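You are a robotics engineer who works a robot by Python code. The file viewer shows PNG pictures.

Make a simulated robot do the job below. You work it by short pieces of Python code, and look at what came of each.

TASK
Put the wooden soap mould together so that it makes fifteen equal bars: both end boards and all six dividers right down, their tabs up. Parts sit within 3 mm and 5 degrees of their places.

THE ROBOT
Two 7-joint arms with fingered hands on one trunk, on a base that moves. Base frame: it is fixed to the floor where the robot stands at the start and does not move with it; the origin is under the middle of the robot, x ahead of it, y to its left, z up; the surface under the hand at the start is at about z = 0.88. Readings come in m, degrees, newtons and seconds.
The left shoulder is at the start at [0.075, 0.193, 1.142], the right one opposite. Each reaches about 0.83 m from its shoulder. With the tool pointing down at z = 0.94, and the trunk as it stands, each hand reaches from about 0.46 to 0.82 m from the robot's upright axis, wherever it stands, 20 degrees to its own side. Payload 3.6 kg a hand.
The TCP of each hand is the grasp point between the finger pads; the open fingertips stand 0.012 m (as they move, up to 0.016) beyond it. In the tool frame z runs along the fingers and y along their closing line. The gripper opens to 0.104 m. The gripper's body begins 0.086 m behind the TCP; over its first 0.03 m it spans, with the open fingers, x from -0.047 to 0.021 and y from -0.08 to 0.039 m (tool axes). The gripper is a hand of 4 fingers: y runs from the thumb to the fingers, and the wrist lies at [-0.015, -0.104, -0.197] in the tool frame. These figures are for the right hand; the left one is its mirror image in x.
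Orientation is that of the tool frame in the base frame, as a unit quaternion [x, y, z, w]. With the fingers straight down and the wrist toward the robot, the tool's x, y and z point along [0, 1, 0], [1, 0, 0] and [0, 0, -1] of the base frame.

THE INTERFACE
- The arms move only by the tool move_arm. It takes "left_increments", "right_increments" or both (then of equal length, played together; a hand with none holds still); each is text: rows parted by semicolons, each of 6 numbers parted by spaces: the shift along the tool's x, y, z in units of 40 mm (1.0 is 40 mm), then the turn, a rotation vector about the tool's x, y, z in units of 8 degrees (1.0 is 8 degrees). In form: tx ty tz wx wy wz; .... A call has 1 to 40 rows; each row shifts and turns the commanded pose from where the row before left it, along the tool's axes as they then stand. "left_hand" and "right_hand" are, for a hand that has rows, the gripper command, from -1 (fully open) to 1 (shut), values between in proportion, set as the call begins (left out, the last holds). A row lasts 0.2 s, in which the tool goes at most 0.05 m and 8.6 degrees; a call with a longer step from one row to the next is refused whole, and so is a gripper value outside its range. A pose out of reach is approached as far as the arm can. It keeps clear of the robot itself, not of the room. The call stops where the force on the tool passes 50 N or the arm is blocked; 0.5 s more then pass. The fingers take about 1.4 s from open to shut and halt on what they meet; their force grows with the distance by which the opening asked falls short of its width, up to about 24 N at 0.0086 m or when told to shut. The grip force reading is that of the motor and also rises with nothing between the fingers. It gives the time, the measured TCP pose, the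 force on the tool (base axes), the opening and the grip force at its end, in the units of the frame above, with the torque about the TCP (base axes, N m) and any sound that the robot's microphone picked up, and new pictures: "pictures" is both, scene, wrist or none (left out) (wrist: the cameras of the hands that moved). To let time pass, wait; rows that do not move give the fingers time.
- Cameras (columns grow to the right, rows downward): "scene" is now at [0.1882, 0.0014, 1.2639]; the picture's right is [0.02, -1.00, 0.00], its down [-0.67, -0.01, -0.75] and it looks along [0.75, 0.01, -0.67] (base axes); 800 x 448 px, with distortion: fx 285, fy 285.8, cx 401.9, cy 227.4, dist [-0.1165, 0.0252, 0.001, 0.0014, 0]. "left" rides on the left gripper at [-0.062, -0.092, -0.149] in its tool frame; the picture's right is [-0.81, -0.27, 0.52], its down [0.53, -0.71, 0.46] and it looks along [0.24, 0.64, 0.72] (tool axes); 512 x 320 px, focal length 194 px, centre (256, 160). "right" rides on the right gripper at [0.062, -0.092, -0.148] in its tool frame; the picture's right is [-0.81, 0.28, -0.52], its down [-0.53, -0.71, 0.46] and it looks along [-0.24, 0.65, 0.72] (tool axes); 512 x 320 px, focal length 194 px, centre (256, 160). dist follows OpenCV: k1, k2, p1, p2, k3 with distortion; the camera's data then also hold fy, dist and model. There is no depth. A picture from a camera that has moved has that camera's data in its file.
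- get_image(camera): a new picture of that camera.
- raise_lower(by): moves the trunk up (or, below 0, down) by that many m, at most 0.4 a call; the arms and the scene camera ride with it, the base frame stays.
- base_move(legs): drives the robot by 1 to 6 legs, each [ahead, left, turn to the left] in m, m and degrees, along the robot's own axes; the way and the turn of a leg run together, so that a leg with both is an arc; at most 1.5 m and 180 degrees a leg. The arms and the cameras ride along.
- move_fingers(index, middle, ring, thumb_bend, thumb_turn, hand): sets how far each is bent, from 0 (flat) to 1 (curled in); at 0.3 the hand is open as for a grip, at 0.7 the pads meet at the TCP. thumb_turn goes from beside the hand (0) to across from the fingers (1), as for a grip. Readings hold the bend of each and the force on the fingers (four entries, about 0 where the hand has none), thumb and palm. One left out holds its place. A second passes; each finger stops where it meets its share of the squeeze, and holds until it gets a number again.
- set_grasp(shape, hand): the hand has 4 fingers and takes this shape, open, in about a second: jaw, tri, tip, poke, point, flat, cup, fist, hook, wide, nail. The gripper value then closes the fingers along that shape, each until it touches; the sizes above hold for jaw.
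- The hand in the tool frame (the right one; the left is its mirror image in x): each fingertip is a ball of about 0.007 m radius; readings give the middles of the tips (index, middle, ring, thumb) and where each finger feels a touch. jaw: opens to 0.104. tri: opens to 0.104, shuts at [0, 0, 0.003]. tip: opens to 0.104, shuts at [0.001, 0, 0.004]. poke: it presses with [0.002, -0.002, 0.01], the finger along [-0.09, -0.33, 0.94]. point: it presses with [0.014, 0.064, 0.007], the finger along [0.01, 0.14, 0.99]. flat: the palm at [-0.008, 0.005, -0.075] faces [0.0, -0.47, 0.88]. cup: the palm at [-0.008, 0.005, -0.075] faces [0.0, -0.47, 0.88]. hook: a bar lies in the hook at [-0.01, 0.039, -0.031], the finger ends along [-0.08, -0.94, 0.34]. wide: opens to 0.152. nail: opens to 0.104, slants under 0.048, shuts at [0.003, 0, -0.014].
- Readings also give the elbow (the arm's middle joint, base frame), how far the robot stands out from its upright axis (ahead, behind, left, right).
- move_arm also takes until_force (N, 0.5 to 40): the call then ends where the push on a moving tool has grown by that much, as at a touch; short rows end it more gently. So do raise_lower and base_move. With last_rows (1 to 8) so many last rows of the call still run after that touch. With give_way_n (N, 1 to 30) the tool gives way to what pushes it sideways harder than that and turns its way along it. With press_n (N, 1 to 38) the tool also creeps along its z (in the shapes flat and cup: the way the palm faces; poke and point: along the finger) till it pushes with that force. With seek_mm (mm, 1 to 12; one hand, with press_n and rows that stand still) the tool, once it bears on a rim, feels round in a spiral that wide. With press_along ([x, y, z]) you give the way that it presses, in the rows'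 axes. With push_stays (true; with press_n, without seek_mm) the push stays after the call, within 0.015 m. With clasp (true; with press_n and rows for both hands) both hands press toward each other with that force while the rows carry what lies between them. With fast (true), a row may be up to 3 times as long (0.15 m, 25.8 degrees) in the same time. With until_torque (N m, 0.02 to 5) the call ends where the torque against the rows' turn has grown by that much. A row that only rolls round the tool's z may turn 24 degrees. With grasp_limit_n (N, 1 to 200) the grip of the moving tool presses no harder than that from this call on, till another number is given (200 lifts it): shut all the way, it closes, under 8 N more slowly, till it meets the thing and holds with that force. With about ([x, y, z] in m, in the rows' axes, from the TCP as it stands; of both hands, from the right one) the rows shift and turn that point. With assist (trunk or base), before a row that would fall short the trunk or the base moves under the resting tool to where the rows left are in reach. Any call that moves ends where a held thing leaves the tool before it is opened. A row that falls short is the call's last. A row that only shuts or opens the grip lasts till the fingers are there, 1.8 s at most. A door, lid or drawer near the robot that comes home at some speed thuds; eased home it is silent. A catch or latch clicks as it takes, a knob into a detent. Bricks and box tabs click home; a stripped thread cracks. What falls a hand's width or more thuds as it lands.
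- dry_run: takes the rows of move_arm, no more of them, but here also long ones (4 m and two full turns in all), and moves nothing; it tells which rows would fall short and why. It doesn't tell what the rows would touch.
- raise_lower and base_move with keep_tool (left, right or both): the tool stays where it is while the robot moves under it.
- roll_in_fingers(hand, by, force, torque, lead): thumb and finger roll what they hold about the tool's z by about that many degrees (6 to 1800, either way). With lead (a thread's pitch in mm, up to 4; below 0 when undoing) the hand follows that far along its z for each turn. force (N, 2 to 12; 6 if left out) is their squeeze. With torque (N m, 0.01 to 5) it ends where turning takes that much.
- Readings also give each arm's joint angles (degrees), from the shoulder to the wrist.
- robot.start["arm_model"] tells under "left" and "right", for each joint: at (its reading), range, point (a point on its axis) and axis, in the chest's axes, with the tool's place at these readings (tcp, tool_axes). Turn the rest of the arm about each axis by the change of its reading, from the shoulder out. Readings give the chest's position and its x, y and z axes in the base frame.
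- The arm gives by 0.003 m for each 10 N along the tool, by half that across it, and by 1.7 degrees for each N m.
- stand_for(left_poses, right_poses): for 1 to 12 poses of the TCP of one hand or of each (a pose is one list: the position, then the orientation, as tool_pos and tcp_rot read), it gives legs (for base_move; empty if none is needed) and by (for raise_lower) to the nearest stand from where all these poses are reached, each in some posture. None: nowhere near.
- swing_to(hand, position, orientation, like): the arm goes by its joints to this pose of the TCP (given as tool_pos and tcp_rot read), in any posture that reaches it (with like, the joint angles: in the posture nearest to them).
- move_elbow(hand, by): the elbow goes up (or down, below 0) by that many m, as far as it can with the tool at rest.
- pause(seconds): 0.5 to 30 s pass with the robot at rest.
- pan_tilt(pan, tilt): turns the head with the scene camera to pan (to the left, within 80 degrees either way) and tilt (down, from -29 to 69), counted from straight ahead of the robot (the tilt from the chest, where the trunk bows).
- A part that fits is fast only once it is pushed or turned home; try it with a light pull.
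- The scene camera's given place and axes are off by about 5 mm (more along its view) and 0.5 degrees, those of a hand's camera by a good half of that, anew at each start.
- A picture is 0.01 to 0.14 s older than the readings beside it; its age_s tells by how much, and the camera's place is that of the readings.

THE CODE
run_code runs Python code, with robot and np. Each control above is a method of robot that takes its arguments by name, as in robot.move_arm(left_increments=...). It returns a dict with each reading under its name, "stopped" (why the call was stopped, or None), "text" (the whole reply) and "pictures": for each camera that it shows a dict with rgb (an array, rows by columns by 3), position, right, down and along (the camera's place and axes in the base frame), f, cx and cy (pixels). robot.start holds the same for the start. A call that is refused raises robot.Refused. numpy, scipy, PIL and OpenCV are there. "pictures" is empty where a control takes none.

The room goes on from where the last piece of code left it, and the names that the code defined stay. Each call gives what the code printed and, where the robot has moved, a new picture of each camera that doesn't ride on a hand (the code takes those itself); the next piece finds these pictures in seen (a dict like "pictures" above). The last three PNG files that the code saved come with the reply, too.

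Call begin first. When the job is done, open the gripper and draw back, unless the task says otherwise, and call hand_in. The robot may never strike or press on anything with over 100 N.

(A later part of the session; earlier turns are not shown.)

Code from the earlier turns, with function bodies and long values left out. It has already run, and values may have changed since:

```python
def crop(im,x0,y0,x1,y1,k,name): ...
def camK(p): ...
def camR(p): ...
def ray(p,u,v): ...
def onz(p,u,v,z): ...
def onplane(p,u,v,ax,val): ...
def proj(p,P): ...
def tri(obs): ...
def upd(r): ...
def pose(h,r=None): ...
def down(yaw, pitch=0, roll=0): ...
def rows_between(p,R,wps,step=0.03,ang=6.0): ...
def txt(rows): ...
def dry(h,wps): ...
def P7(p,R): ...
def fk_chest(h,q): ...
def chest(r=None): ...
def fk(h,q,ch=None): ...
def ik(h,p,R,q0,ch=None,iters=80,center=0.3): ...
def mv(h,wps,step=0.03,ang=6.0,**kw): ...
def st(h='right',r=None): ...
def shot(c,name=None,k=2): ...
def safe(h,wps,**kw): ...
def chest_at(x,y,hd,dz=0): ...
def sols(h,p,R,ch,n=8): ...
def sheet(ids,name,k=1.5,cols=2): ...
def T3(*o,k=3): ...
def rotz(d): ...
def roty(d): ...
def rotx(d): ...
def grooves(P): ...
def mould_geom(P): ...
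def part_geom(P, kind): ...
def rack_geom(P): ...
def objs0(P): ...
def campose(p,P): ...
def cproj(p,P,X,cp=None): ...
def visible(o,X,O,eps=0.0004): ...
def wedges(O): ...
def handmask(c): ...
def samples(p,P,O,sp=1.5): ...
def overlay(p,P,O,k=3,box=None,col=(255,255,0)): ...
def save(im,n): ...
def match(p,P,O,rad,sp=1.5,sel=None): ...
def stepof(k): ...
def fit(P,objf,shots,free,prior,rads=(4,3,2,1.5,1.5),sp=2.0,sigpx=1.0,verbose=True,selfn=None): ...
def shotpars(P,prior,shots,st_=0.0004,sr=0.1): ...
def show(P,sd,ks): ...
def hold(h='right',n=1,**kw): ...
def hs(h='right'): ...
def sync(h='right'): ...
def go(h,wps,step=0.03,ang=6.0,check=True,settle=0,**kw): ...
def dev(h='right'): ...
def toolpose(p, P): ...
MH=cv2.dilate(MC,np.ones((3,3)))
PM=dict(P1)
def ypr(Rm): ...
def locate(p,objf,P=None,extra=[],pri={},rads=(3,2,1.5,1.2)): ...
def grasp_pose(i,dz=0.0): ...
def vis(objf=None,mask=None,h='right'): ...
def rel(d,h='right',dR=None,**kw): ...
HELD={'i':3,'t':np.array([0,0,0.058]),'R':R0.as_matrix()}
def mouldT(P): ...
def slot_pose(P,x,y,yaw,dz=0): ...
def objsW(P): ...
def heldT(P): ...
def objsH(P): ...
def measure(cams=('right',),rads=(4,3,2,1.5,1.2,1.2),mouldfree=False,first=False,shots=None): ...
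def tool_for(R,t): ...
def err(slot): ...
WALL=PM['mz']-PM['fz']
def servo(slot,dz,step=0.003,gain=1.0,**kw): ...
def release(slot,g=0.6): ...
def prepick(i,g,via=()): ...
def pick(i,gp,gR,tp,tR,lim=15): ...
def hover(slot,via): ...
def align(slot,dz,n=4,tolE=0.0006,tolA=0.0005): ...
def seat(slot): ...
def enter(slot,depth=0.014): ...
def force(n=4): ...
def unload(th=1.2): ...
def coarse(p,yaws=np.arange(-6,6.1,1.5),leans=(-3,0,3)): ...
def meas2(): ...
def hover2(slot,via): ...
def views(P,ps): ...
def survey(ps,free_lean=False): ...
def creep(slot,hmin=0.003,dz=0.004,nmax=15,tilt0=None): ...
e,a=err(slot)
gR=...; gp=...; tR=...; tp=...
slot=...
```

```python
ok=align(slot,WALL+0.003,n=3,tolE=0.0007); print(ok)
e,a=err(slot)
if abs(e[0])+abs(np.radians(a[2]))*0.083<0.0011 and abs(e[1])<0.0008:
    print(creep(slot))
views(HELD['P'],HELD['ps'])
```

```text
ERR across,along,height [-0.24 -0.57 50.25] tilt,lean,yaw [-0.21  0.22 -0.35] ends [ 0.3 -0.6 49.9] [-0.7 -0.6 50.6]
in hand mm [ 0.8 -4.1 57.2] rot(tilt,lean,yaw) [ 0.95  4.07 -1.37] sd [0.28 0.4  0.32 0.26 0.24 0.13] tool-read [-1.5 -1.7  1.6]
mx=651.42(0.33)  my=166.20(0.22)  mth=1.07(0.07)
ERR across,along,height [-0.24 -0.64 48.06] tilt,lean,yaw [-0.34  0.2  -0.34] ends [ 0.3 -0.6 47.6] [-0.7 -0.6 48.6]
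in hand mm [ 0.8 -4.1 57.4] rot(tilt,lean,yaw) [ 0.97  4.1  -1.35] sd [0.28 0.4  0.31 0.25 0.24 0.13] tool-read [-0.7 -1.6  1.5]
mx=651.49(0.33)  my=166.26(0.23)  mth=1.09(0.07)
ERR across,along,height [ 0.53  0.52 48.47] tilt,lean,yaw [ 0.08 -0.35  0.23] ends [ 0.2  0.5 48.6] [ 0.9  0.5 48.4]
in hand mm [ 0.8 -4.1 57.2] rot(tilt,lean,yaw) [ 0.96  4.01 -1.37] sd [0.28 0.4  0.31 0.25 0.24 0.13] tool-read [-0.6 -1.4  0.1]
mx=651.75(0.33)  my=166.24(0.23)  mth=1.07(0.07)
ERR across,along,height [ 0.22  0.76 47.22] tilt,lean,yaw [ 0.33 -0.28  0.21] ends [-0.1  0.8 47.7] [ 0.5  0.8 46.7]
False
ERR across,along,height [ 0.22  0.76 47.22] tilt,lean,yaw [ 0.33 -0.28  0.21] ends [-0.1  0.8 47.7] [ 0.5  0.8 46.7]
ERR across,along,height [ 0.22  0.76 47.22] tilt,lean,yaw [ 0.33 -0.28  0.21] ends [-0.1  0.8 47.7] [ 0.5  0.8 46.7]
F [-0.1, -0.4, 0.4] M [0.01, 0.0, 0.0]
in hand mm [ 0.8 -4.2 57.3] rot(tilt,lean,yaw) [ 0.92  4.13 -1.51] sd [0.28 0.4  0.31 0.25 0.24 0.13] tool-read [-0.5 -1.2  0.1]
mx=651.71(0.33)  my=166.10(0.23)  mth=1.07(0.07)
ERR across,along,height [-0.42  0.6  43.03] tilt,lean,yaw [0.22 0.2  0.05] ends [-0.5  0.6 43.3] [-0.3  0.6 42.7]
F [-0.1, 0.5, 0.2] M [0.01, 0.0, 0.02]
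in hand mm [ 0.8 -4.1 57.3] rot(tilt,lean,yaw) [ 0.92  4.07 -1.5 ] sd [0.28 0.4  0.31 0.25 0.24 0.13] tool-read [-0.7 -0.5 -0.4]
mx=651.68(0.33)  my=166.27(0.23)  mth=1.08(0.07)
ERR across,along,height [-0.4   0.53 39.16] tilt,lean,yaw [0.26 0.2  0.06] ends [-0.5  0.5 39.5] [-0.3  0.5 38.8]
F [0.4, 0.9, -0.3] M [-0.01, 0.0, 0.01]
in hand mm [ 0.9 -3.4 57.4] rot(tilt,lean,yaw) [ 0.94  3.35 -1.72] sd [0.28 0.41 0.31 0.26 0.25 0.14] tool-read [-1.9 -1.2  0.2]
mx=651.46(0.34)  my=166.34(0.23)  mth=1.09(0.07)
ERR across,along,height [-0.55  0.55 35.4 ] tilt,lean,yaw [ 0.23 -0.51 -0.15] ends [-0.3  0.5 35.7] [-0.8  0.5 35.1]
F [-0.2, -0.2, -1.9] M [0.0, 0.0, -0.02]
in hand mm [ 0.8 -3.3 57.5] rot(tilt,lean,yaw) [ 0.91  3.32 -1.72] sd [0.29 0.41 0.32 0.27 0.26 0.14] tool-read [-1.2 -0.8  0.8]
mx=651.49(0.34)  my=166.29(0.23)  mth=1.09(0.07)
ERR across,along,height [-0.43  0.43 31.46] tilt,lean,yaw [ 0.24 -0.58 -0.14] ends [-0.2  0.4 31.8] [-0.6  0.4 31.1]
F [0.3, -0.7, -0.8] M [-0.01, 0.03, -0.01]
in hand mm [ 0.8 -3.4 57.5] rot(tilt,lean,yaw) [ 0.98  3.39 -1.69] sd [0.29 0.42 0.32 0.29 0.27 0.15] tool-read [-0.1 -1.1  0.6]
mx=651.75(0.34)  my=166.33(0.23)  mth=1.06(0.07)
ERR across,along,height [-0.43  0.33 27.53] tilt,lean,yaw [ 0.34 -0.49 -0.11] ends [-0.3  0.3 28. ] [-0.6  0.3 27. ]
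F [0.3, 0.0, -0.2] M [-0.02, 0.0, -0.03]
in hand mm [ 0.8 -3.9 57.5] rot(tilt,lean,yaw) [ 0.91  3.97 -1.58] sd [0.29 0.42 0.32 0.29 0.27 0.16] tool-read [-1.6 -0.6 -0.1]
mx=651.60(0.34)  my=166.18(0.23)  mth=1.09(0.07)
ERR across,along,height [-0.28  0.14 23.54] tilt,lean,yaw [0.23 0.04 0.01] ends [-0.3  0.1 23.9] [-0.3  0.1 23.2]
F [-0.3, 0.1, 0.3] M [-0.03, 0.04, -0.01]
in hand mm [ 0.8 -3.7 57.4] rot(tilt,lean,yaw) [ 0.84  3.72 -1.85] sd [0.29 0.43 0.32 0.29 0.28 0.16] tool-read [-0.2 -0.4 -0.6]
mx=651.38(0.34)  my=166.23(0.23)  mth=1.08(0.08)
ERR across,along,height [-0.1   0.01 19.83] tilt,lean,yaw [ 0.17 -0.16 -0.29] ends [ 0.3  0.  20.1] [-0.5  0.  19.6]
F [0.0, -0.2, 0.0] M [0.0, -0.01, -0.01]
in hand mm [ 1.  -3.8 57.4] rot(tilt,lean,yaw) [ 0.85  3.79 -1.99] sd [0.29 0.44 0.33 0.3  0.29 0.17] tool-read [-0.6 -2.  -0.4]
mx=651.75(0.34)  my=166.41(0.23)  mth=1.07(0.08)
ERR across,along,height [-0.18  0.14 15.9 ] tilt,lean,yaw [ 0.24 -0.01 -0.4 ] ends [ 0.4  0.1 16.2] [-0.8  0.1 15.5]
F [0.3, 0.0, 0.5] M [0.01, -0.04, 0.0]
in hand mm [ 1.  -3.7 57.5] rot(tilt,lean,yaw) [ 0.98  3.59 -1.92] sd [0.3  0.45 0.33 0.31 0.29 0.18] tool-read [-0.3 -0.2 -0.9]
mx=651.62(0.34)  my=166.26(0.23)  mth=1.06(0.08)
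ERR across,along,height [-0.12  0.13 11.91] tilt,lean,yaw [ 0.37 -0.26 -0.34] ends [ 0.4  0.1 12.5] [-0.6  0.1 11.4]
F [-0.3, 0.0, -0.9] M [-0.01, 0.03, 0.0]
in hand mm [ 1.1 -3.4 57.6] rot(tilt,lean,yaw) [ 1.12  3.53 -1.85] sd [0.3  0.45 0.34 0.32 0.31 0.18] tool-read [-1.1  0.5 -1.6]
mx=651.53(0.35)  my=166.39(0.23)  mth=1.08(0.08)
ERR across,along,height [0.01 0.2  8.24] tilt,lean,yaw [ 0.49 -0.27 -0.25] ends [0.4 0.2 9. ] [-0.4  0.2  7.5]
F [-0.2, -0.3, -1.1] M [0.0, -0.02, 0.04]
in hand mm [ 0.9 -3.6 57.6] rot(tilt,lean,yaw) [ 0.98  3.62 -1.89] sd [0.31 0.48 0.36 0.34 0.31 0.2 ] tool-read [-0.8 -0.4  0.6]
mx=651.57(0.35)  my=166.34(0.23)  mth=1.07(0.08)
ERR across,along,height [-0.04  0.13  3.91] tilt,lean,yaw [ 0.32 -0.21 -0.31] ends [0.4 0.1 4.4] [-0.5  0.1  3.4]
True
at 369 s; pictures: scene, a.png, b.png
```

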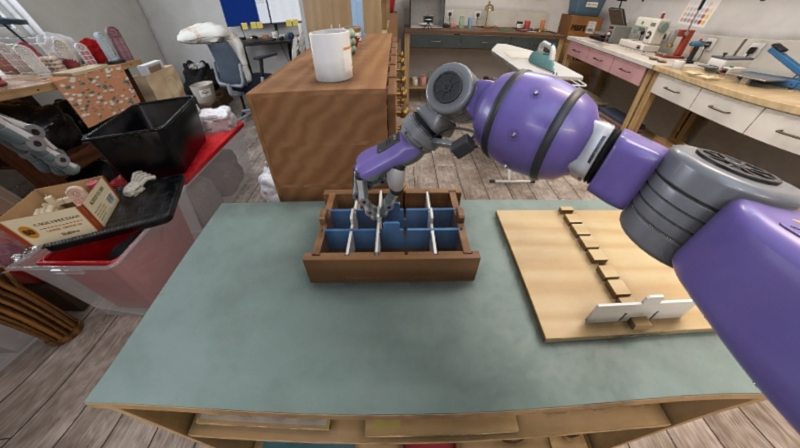

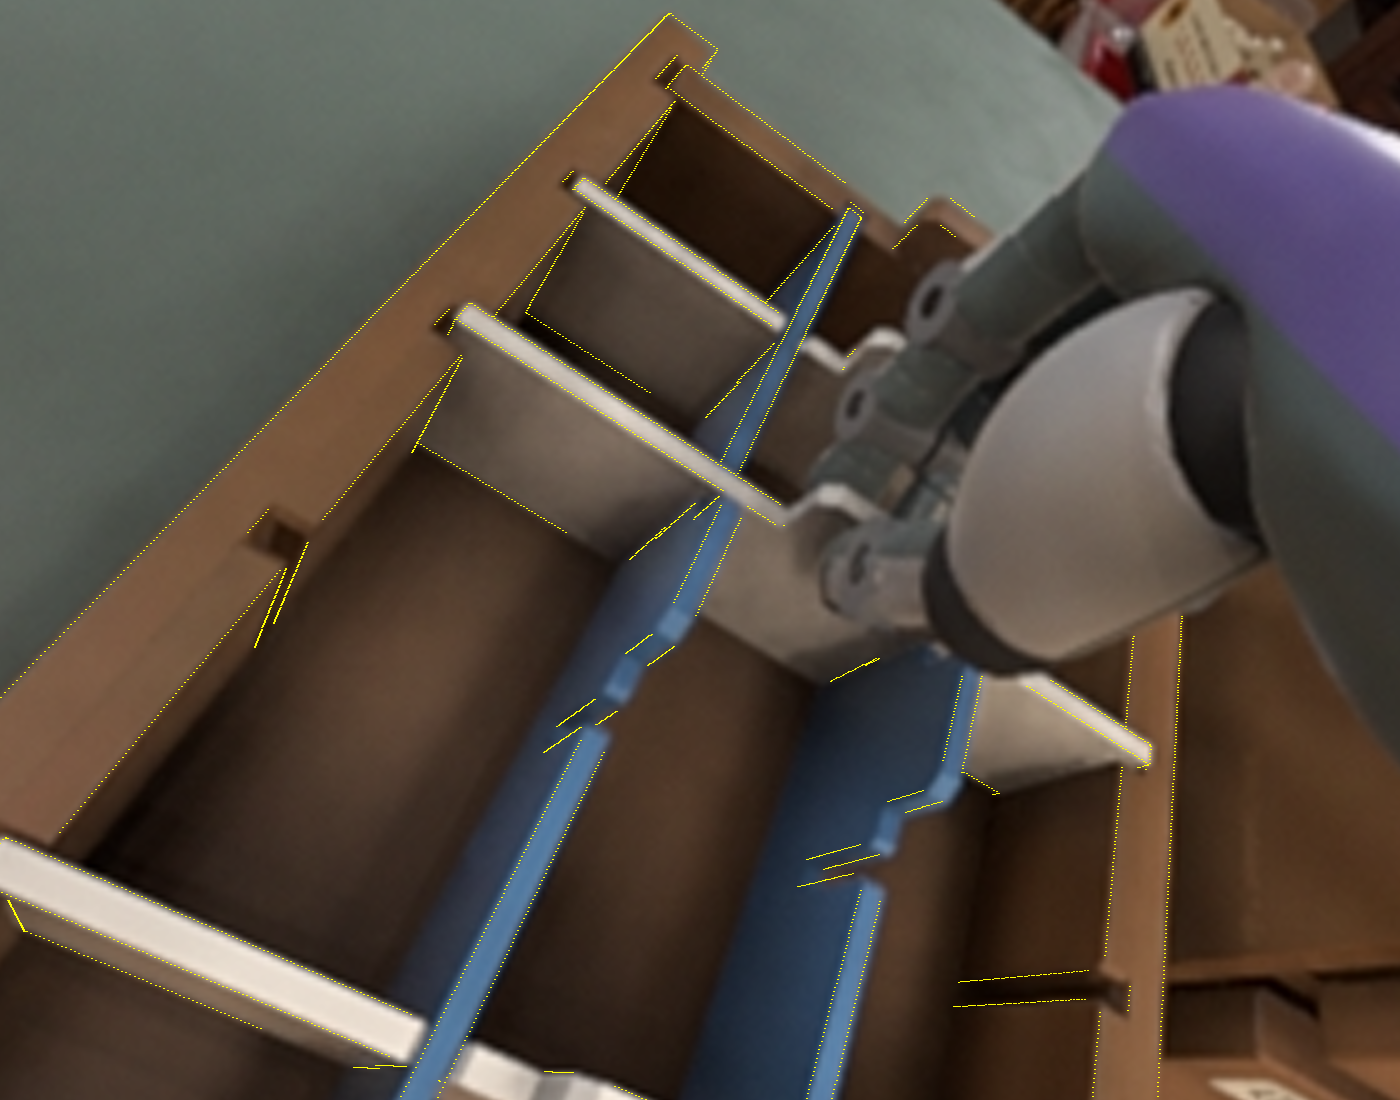

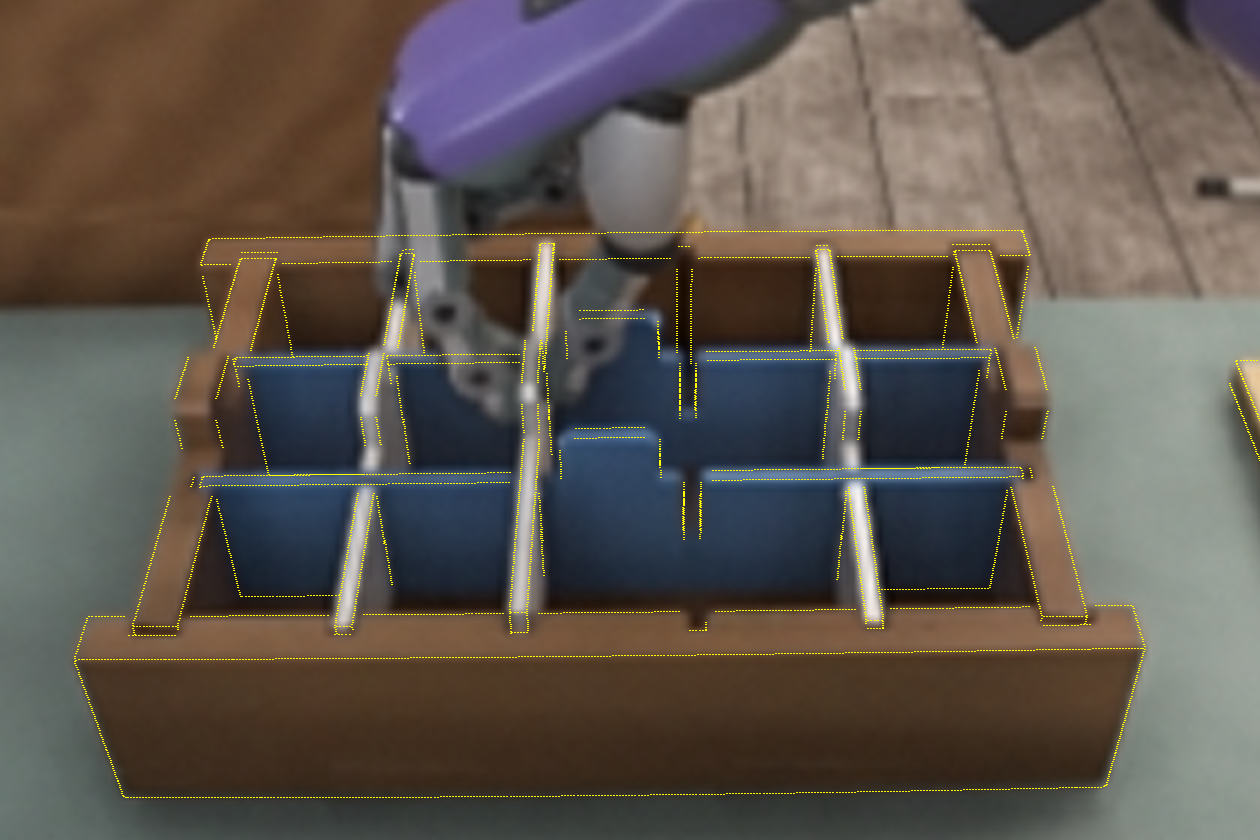

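```python
rel([0,0,-0.009],step=0.001,until_force=4); force(); hs()
P,ps=measure(('right','scene'),rads=(3,2,1.5,1.2),mouldfree=True); e,a=err(slot)
if e[2]<0.0012:
    release(slot,0.74)
    gp,gR,p,Q,tp,tR=prepick(0,0.75,via=[([0.63,0.05,1.04],down(55)),([0.55,-0.12,1.04],down(20))]); st()
    save(overlay(p,Q,objsW(Q),k=5,box=(90,100,350,310)),'a.png')
```

```text
STOPPED stopped in row 9 (right hand): the force on the tool changed by as much as was asked; the commanded pose now lies on the row's line, as far along as the tool got
F [-0.1, 0.6, 1.6] M [0.02, -0.01, -0.02]
w 0.0004 gf 12.2 bend [0.7, 0.7, 1.0, 0.7, 1.0] ff [5.2, 6.0, 0.0, 0.0, 11.1, 0.0] tips [[0.0092, 0.0077, 0.0041], [-0.0087, 0.0063, 0.0033], [-0.0248, -0.0039, -0.0656], [0.0001, -0.0079, 0.0031]] {'right_touch': [[0.0088, 0.0025, 0.003], [-0.0097, 0.0004, 0.0041], None, [0.0001, -0.0025, 0.0031]]} {}
in hand mm [ 0.4 -3.3 57.4] rot(tilt,lean,yaw) [ 0.46  3.34 -1.64] sd [0.32 0.52 0.38 0.37 0.35 0.22] tool-read [-0.4 -1.9 -1.1]
mx=651.74(0.35)  my=166.19(0.24)  mth=1.08(0.08)
ERR across,along,height [-0.02 -0.25  0.07] tilt,lean,yaw [-0.2  -0.55 -0.05] ends [ 0.1 -0.2 -0.2] [-0.1 -0.2  0.4]
w 0.0119 gf 0.0 bend [0.65, 0.65, 0.96, 0.65, 1.0] ff [0.1, 0.0, 0.0, 0.0, 0.0, 0.0] tips [[0.0096, 0.0137, 0.004], [-0.008, 0.0128, 0.0039], [-0.0245, -0.0065, -0.0571], [-0.0001, -0.0145, 0.0026]] {} {}
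vis [ 0.4721 -0.2092  0.9801] [ 0.5315 -0.0689  0.1048] read [ 0.473  -0.2096  0.9784]
target [ 0.4735 -0.208   0.9504]
vis [ 0.4725 -0.2081  0.9694] [ 0.6105 -0.0926  0.1598] read [ 0.4742 -0.2072  0.9685]
w 0.0133 gf 0.1 bend [0.65, 0.65, 0.95, 0.65, 1.0] ff [0.0, 0.0, 0.1, 0.1, 0.1, 0.0] tips [[0.0096, 0.0137, 0.004], [-0.008, 0.0128, 0.0039], [-0.0246, -0.0065, -0.056], [0.0003, -0.0153, 0.0031]] {} {}
right t 383.1 p [ 0.4742 -0.2072  0.9685] ypr [ 1.13 -0.16  0.16] F [0.2, -0.2, -0.2] M [0.03, 0.03, -0.03] w 0.0133 q [125.0, 103.3, -89.0, 135.4, 73.0, -63.5, 35.2]
at 383 s; pictures: scene, a.png
```

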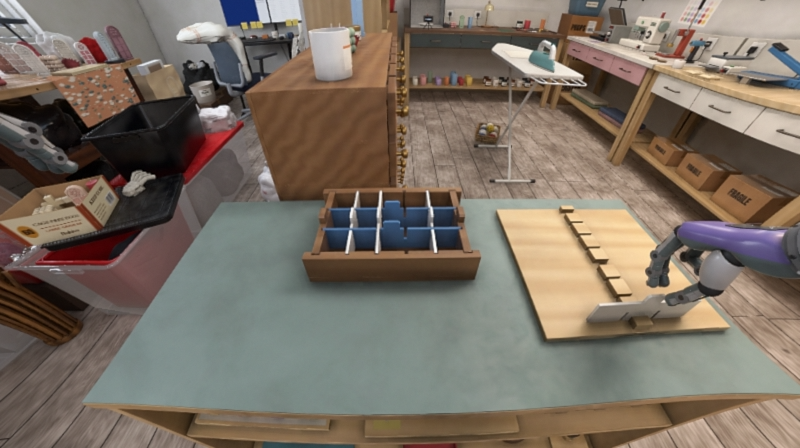

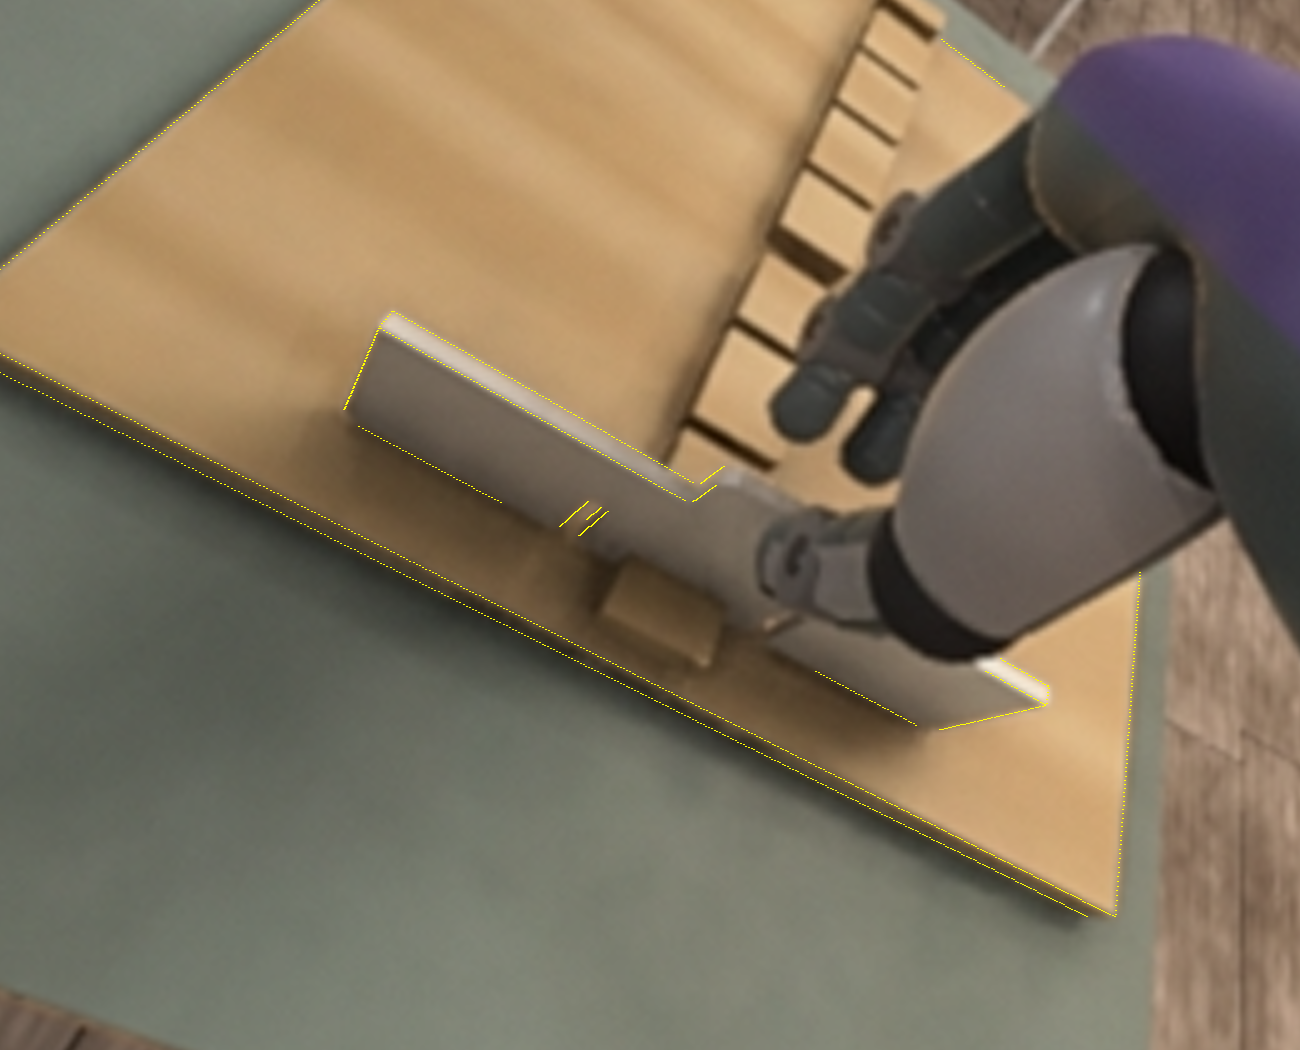

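```python
if pick(0,gp,gR,tp,tR,lim=12):
    ps=[shot('right'),shot('scene')]; coarse(ps[0]); P,ps=measure(shots=ps,rads=(2,1.5,1.2,1.2))
    slot=(0,-0.5*PM['gp'],90)
    hover2(slot,[([0.6,-0.05,1.04],down(40))])
```

```text
w 0.0133 gf 0.0 bend [0.65, 0.65, 0.95, 0.65, 1.0] ff [0.1, 0.1, 0.0, 0.0, 0.1, 0.1] tips [[0.0096, 0.0137, 0.004], [-0.008, 0.0128, 0.0039], [-0.0246, -0.0065, -0.056], [0.0003, -0.0153, 0.0031]] {} {}
vis [ 0.4739 -0.2074  0.9509] [ 1.0753 -0.1435 -0.4084] read [ 0.4745 -0.2074  0.9498]
right t 387.3 p [ 0.4744 -0.2074  0.9499] ypr [ 1.05 -0.16 -0.32] F [0.3, -0.2, 0.2] M [0.01, -0.03, -0.01] w 0.0 q [122.7, 103.2, -91.2, 135.8, 69.0, -60.5, 36.8]
w 0.0 gf 11.9 bend [0.7, 0.7, 1.0, 0.7, 1.0] ff [6.3, 5.4, 0.0, 0.0, 11.5, 0.0] tips [[0.009, 0.0067, 0.0041], [-0.0075, 0.0066, 0.0027], [-0.0251, -0.0061, -0.0627], [0.0002, -0.0062, 0.0029]] {'right_touch': [[0.0088, 0.0022, 0.0039], [-0.0081, 0.0022, 0.0029], None, [0.001, -0.0018, 0.0027]]} {}
right t 390.5 p [ 0.4746 -0.207   1.0302] ypr [ 1.05 -0.16 -0.32] F [-0.5, -0.4, -0.3] M [0.03, -0.01, 0.02] w 0.0 q [127.6, 100.3, -77.7, 133.1, 82.4, -74.0, 33.2]
w 0.0 gf 12.0 bend [0.7, 0.7, 1.0, 0.7, 1.0] ff [5.9, 5.8, 0.0, 0.0, 11.5, 0.0] tips [[0.009, 0.0067, 0.0041], [-0.0075, 0.0066, 0.0027], [-0.0246, -0.0049, -0.0661], [0.0002, -0.0062, 0.0029]] {'right_touch': [[0.0085, 0.0008, 0.0036], [-0.0079, 0.0021, 0.0035], None, [0.0006, -0.002, 0.0025]]} {}
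coarse [0.78 0.78 0.78 0.77] [-0.4  2.2  2.4]
in hand mm [-0.7 -2.3 57.3] rot(tilt,lean,yaw) [-0.16  2.23  2.59] sd [0.27 0.28 0.37 0.24 0.25 0.14] tool-read [-0.8 -0.3 -0.4]
[0.6518 0.1435 1.0227]
right t 396.6 p [0.6502 0.1447 1.0188] ypr [88.97  0.1   1.72] F [-0.2, 0.6, -1.9] M [0.03, 0.01, 0.01] w 0.0 q [121.2, 25.2, -78.8, 71.9, 113.8, -72.7, -43.7]
w 0.0 gf 12.1 bend [0.7, 0.7, 1.0, 0.7, 1.0] ff [5.8, 5.8, 0.0, 0.1, 11.5, 0.0] tips [[0.009, 0.0067, 0.0041], [-0.0088, 0.0068, 0.003], [-0.0248, -0.0041, -0.0659], [0.0002, -0.0062, 0.0029]] {'right_touch': [[0.0086, 0.0009, 0.0041], [-0.0085, 0.0018, 0.0034], None, [-0.0005, -0.0021, 0.0027]]} {}
coarse [0.78 0.78 0.78 0.78] [-1.2  0.5 -1.2]
in hand mm [-1.5 -3.  57. ] rot(tilt,lean,yaw) [-0.98  2.73  1.63] sd [0.26 0.4  0.32 0.26 0.22 0.11] tool-read [-0.6 -0.1 -0.1]
mx=651.57(0.37)  my=166.20(0.23)  mth=1.10(0.08)
ERR across,along,height [ 0.36  0.81 66.53] tilt,lean,yaw [-1.04  0.85 -0.66] ends [ 1.3  0.8 65. ] [-0.6  0.8 68. ]
coarse [0.83 0.83 0.83 0.83] [-0.3  0.1 -0.3]
in hand mm [-1.6 -3.1 57.1] rot(tilt,lean,yaw) [-1.35  2.94  1.36] sd [0.26 0.4  0.3  0.25 0.23 0.11] tool-read [-1.  -0.  -0.4]
mx=651.73(0.37)  my=166.26(0.23)  mth=1.06(0.08)
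ERR across,along,height [ 0.51  0.05 57.23] tilt,lean,yaw [-0.07  0.52 -0.37] ends [ 1.1  0.  57.1] [-0.   0.  57.3]
coarse [0.85 0.84 0.84 0.84] [-0.  -0.2  0.5]
in hand mm [-1.7 -3.1 57.1] rot(tilt,lean,yaw) [-1.14  2.81  1.95] sd [0.27 0.4  0.3  0.26 0.24 0.13] tool-read [-0.5 -0.5  0.6]
mx=651.70(0.37)  my=166.10(0.23)  mth=1.09(0.08)
ERR across,along,height [-0.19 -0.38 50.37] tilt,lean,yaw [ 0.07 -0.16  0.7 ] ends [-1.2 -0.4 50.5] [ 0.8 -0.4 50.3]
at 399 s; pictures: scene, a.png, b.png
```

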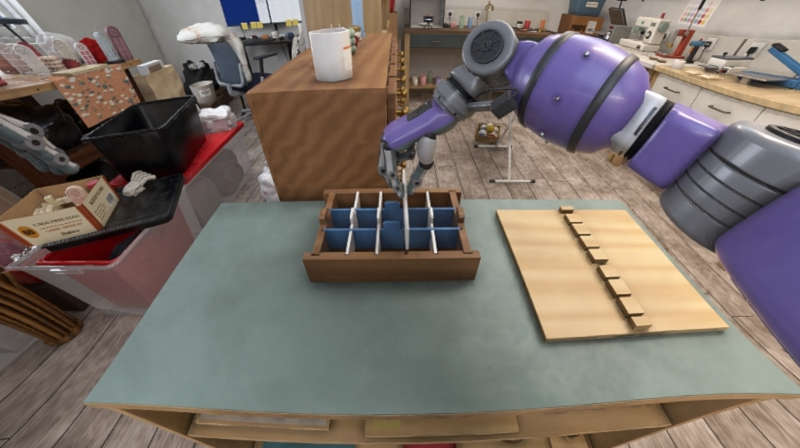

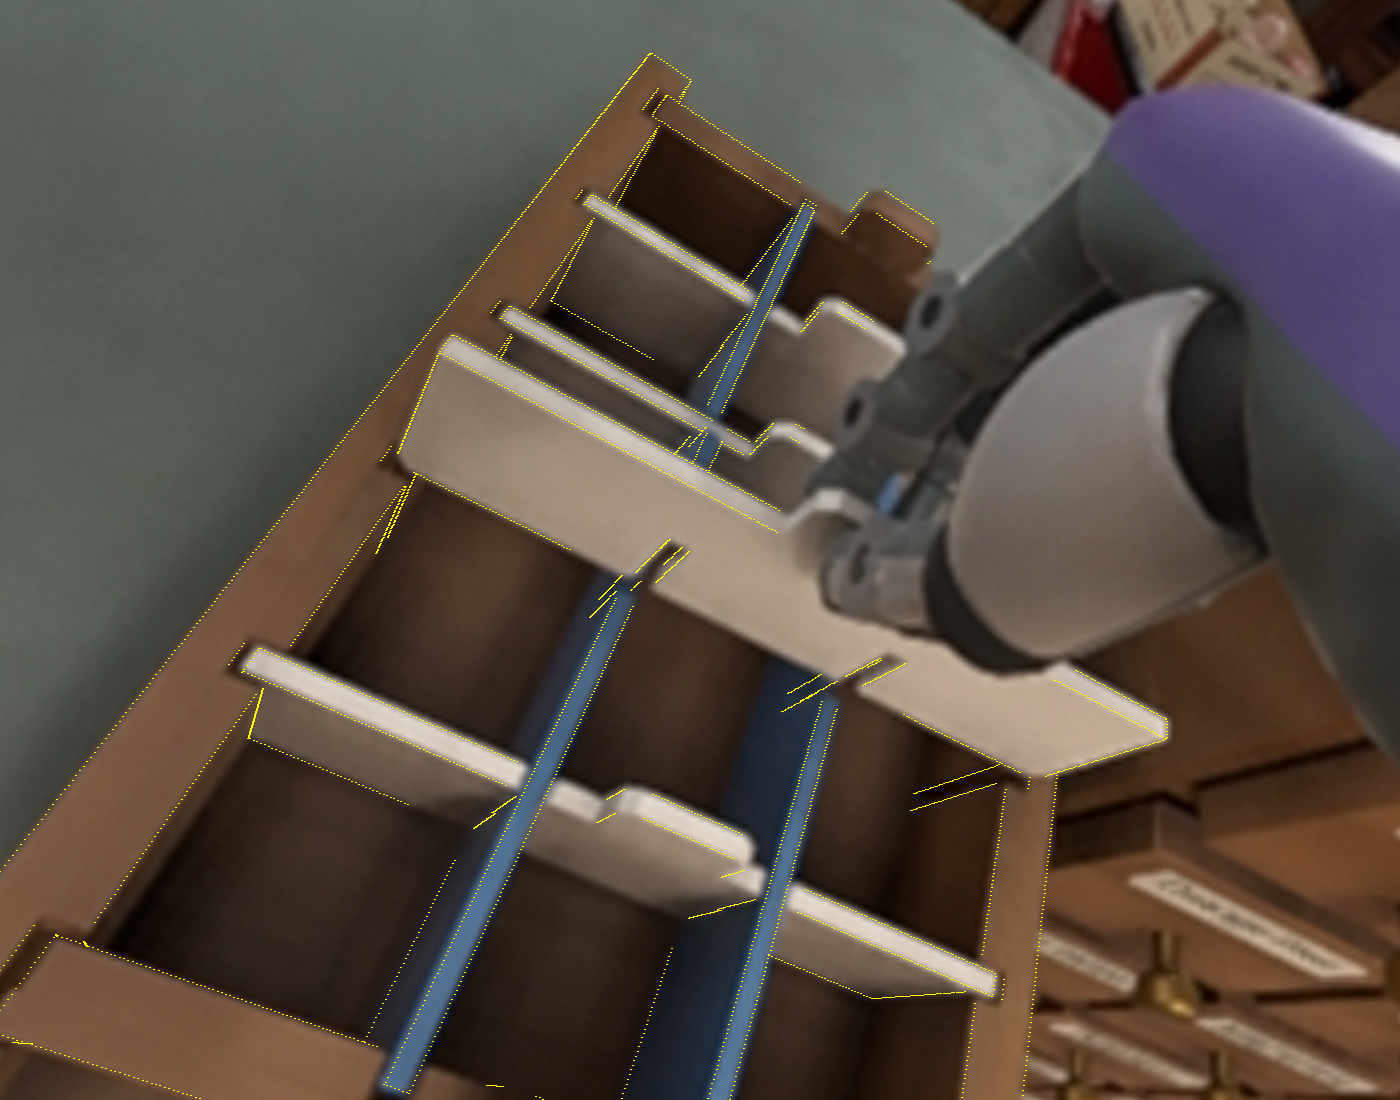

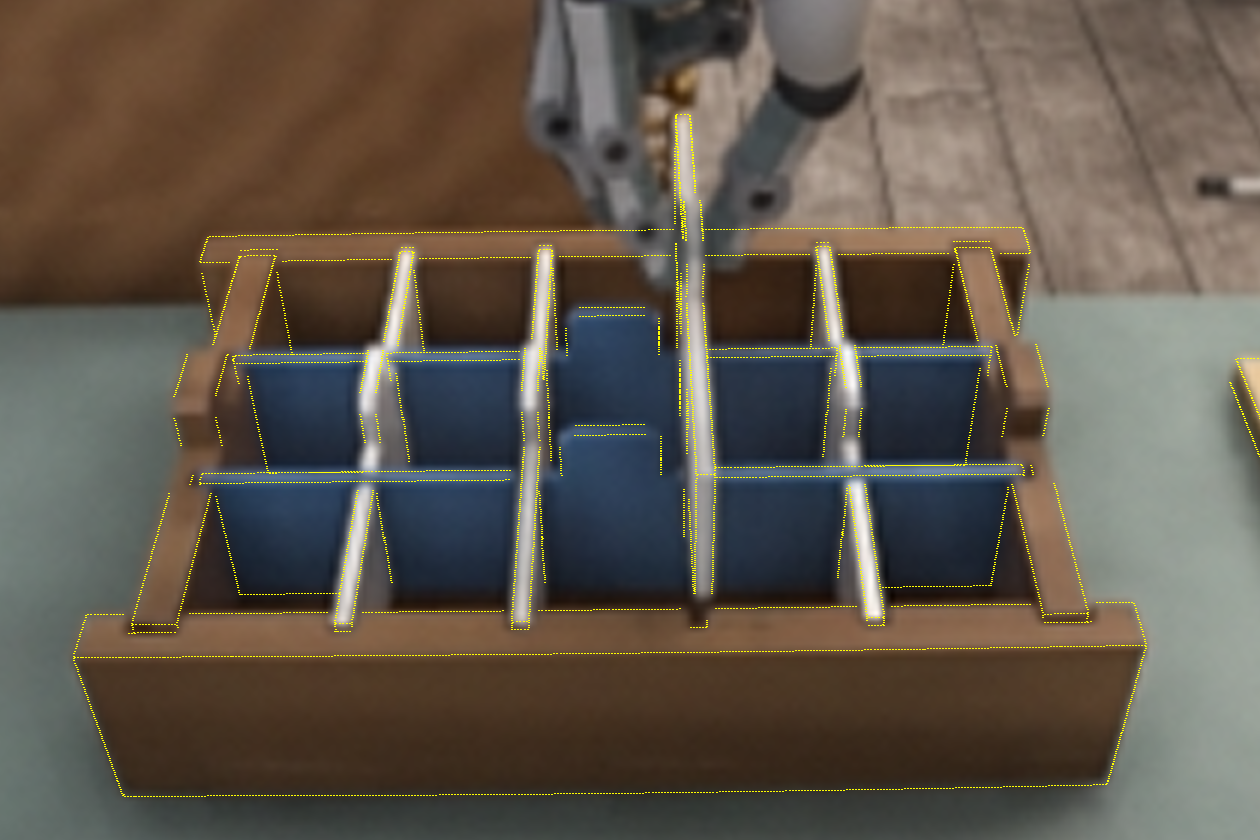

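```python
ok=align(slot,WALL+0.003,n=3,tolE=0.0007); print(ok)
e,a=err(slot)
if abs(e[0])+abs(np.radians(a[2]))*0.083<0.0011 and abs(e[1])<0.0008:
    print(creep(slot))
views(HELD['P'],HELD['ps'])
```

```text
ERR across,along,height [-0.19 -0.38 50.37] tilt,lean,yaw [ 0.07 -0.16  0.7 ] ends [-1.2 -0.4 50.5] [ 0.8 -0.4 50.3]
in hand mm [-1.7 -3.2 57.2] rot(tilt,lean,yaw) [-1.23  2.89  2.22] sd [0.27 0.41 0.3  0.26 0.24 0.13] tool-read [ 0.2 -1.6  0.8]
mx=651.46(0.38)  my=166.17(0.23)  mth=1.06(0.08)
ERR across,along,height [-0.29 -0.14 47.19] tilt,lean,yaw [-0.12 -0.1   0.43] ends [-0.9 -0.1 47. ] [ 0.3 -0.1 47.4]
in hand mm [-1.7 -3.3 57.1] rot(tilt,lean,yaw) [-1.23  2.94  2.23] sd [0.26 0.41 0.3  0.26 0.24 0.13] tool-read [-0.9 -0.8 -1.3]
mx=651.72(0.38)  my=166.21(0.23)  mth=1.00(0.08)
ERR across,along,height [ 0.9  -0.03 47.63] tilt,lean,yaw [0.09 0.12 0.27] ends [ 0.5 -0.  47.8] [ 1.3 -0.  47.5]
in hand mm [-1.7 -3.4 56.9] rot(tilt,lean,yaw) [-1.17  2.94  2.29] sd [0.26 0.4  0.3  0.26 0.24 0.12] tool-read [ 0.1 -0.3 -0.5]
mx=651.23(0.37)  my=166.22(0.23)  mth=1.06(0.08)
ERR across,along,height [-0.1   0.33 48.72] tilt,lean,yaw [0.02 0.1  0.01] ends [-0.1  0.3 48.7] [-0.1  0.3 48.7]
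True
ERR across,along,height [-0.1   0.33 48.72] tilt,lean,yaw [0.02 0.1  0.01] ends [-0.1  0.3 48.7] [-0.1  0.3 48.7]
ERR across,along,height [-0.1   0.33 48.72] tilt,lean,yaw [0.02 0.1  0.01] ends [-0.1  0.3 48.7] [-0.1  0.3 48.7]
F [-0.6, -0.3, -1.0] M [-0.02, 0.03, -0.01]
in hand mm [-0.2 -3.4 57.4] rot(tilt,lean,yaw) [0.45 3.13 2.89] sd [0.26 0.4  0.3  0.26 0.24 0.12] tool-read [-0.2 -1.  -0.3]
mx=651.58(0.38)  my=166.15(0.23)  mth=1.03(0.08)
ERR across,along,height [-0.77  2.06 44.46] tilt,lean,yaw [1.69 0.19 0.65] ends [-1.7  2.  46.9] [ 0.2  2.1 42. ]
tilted
False
at 402 s; pictures: scene, a.png, b.png
```

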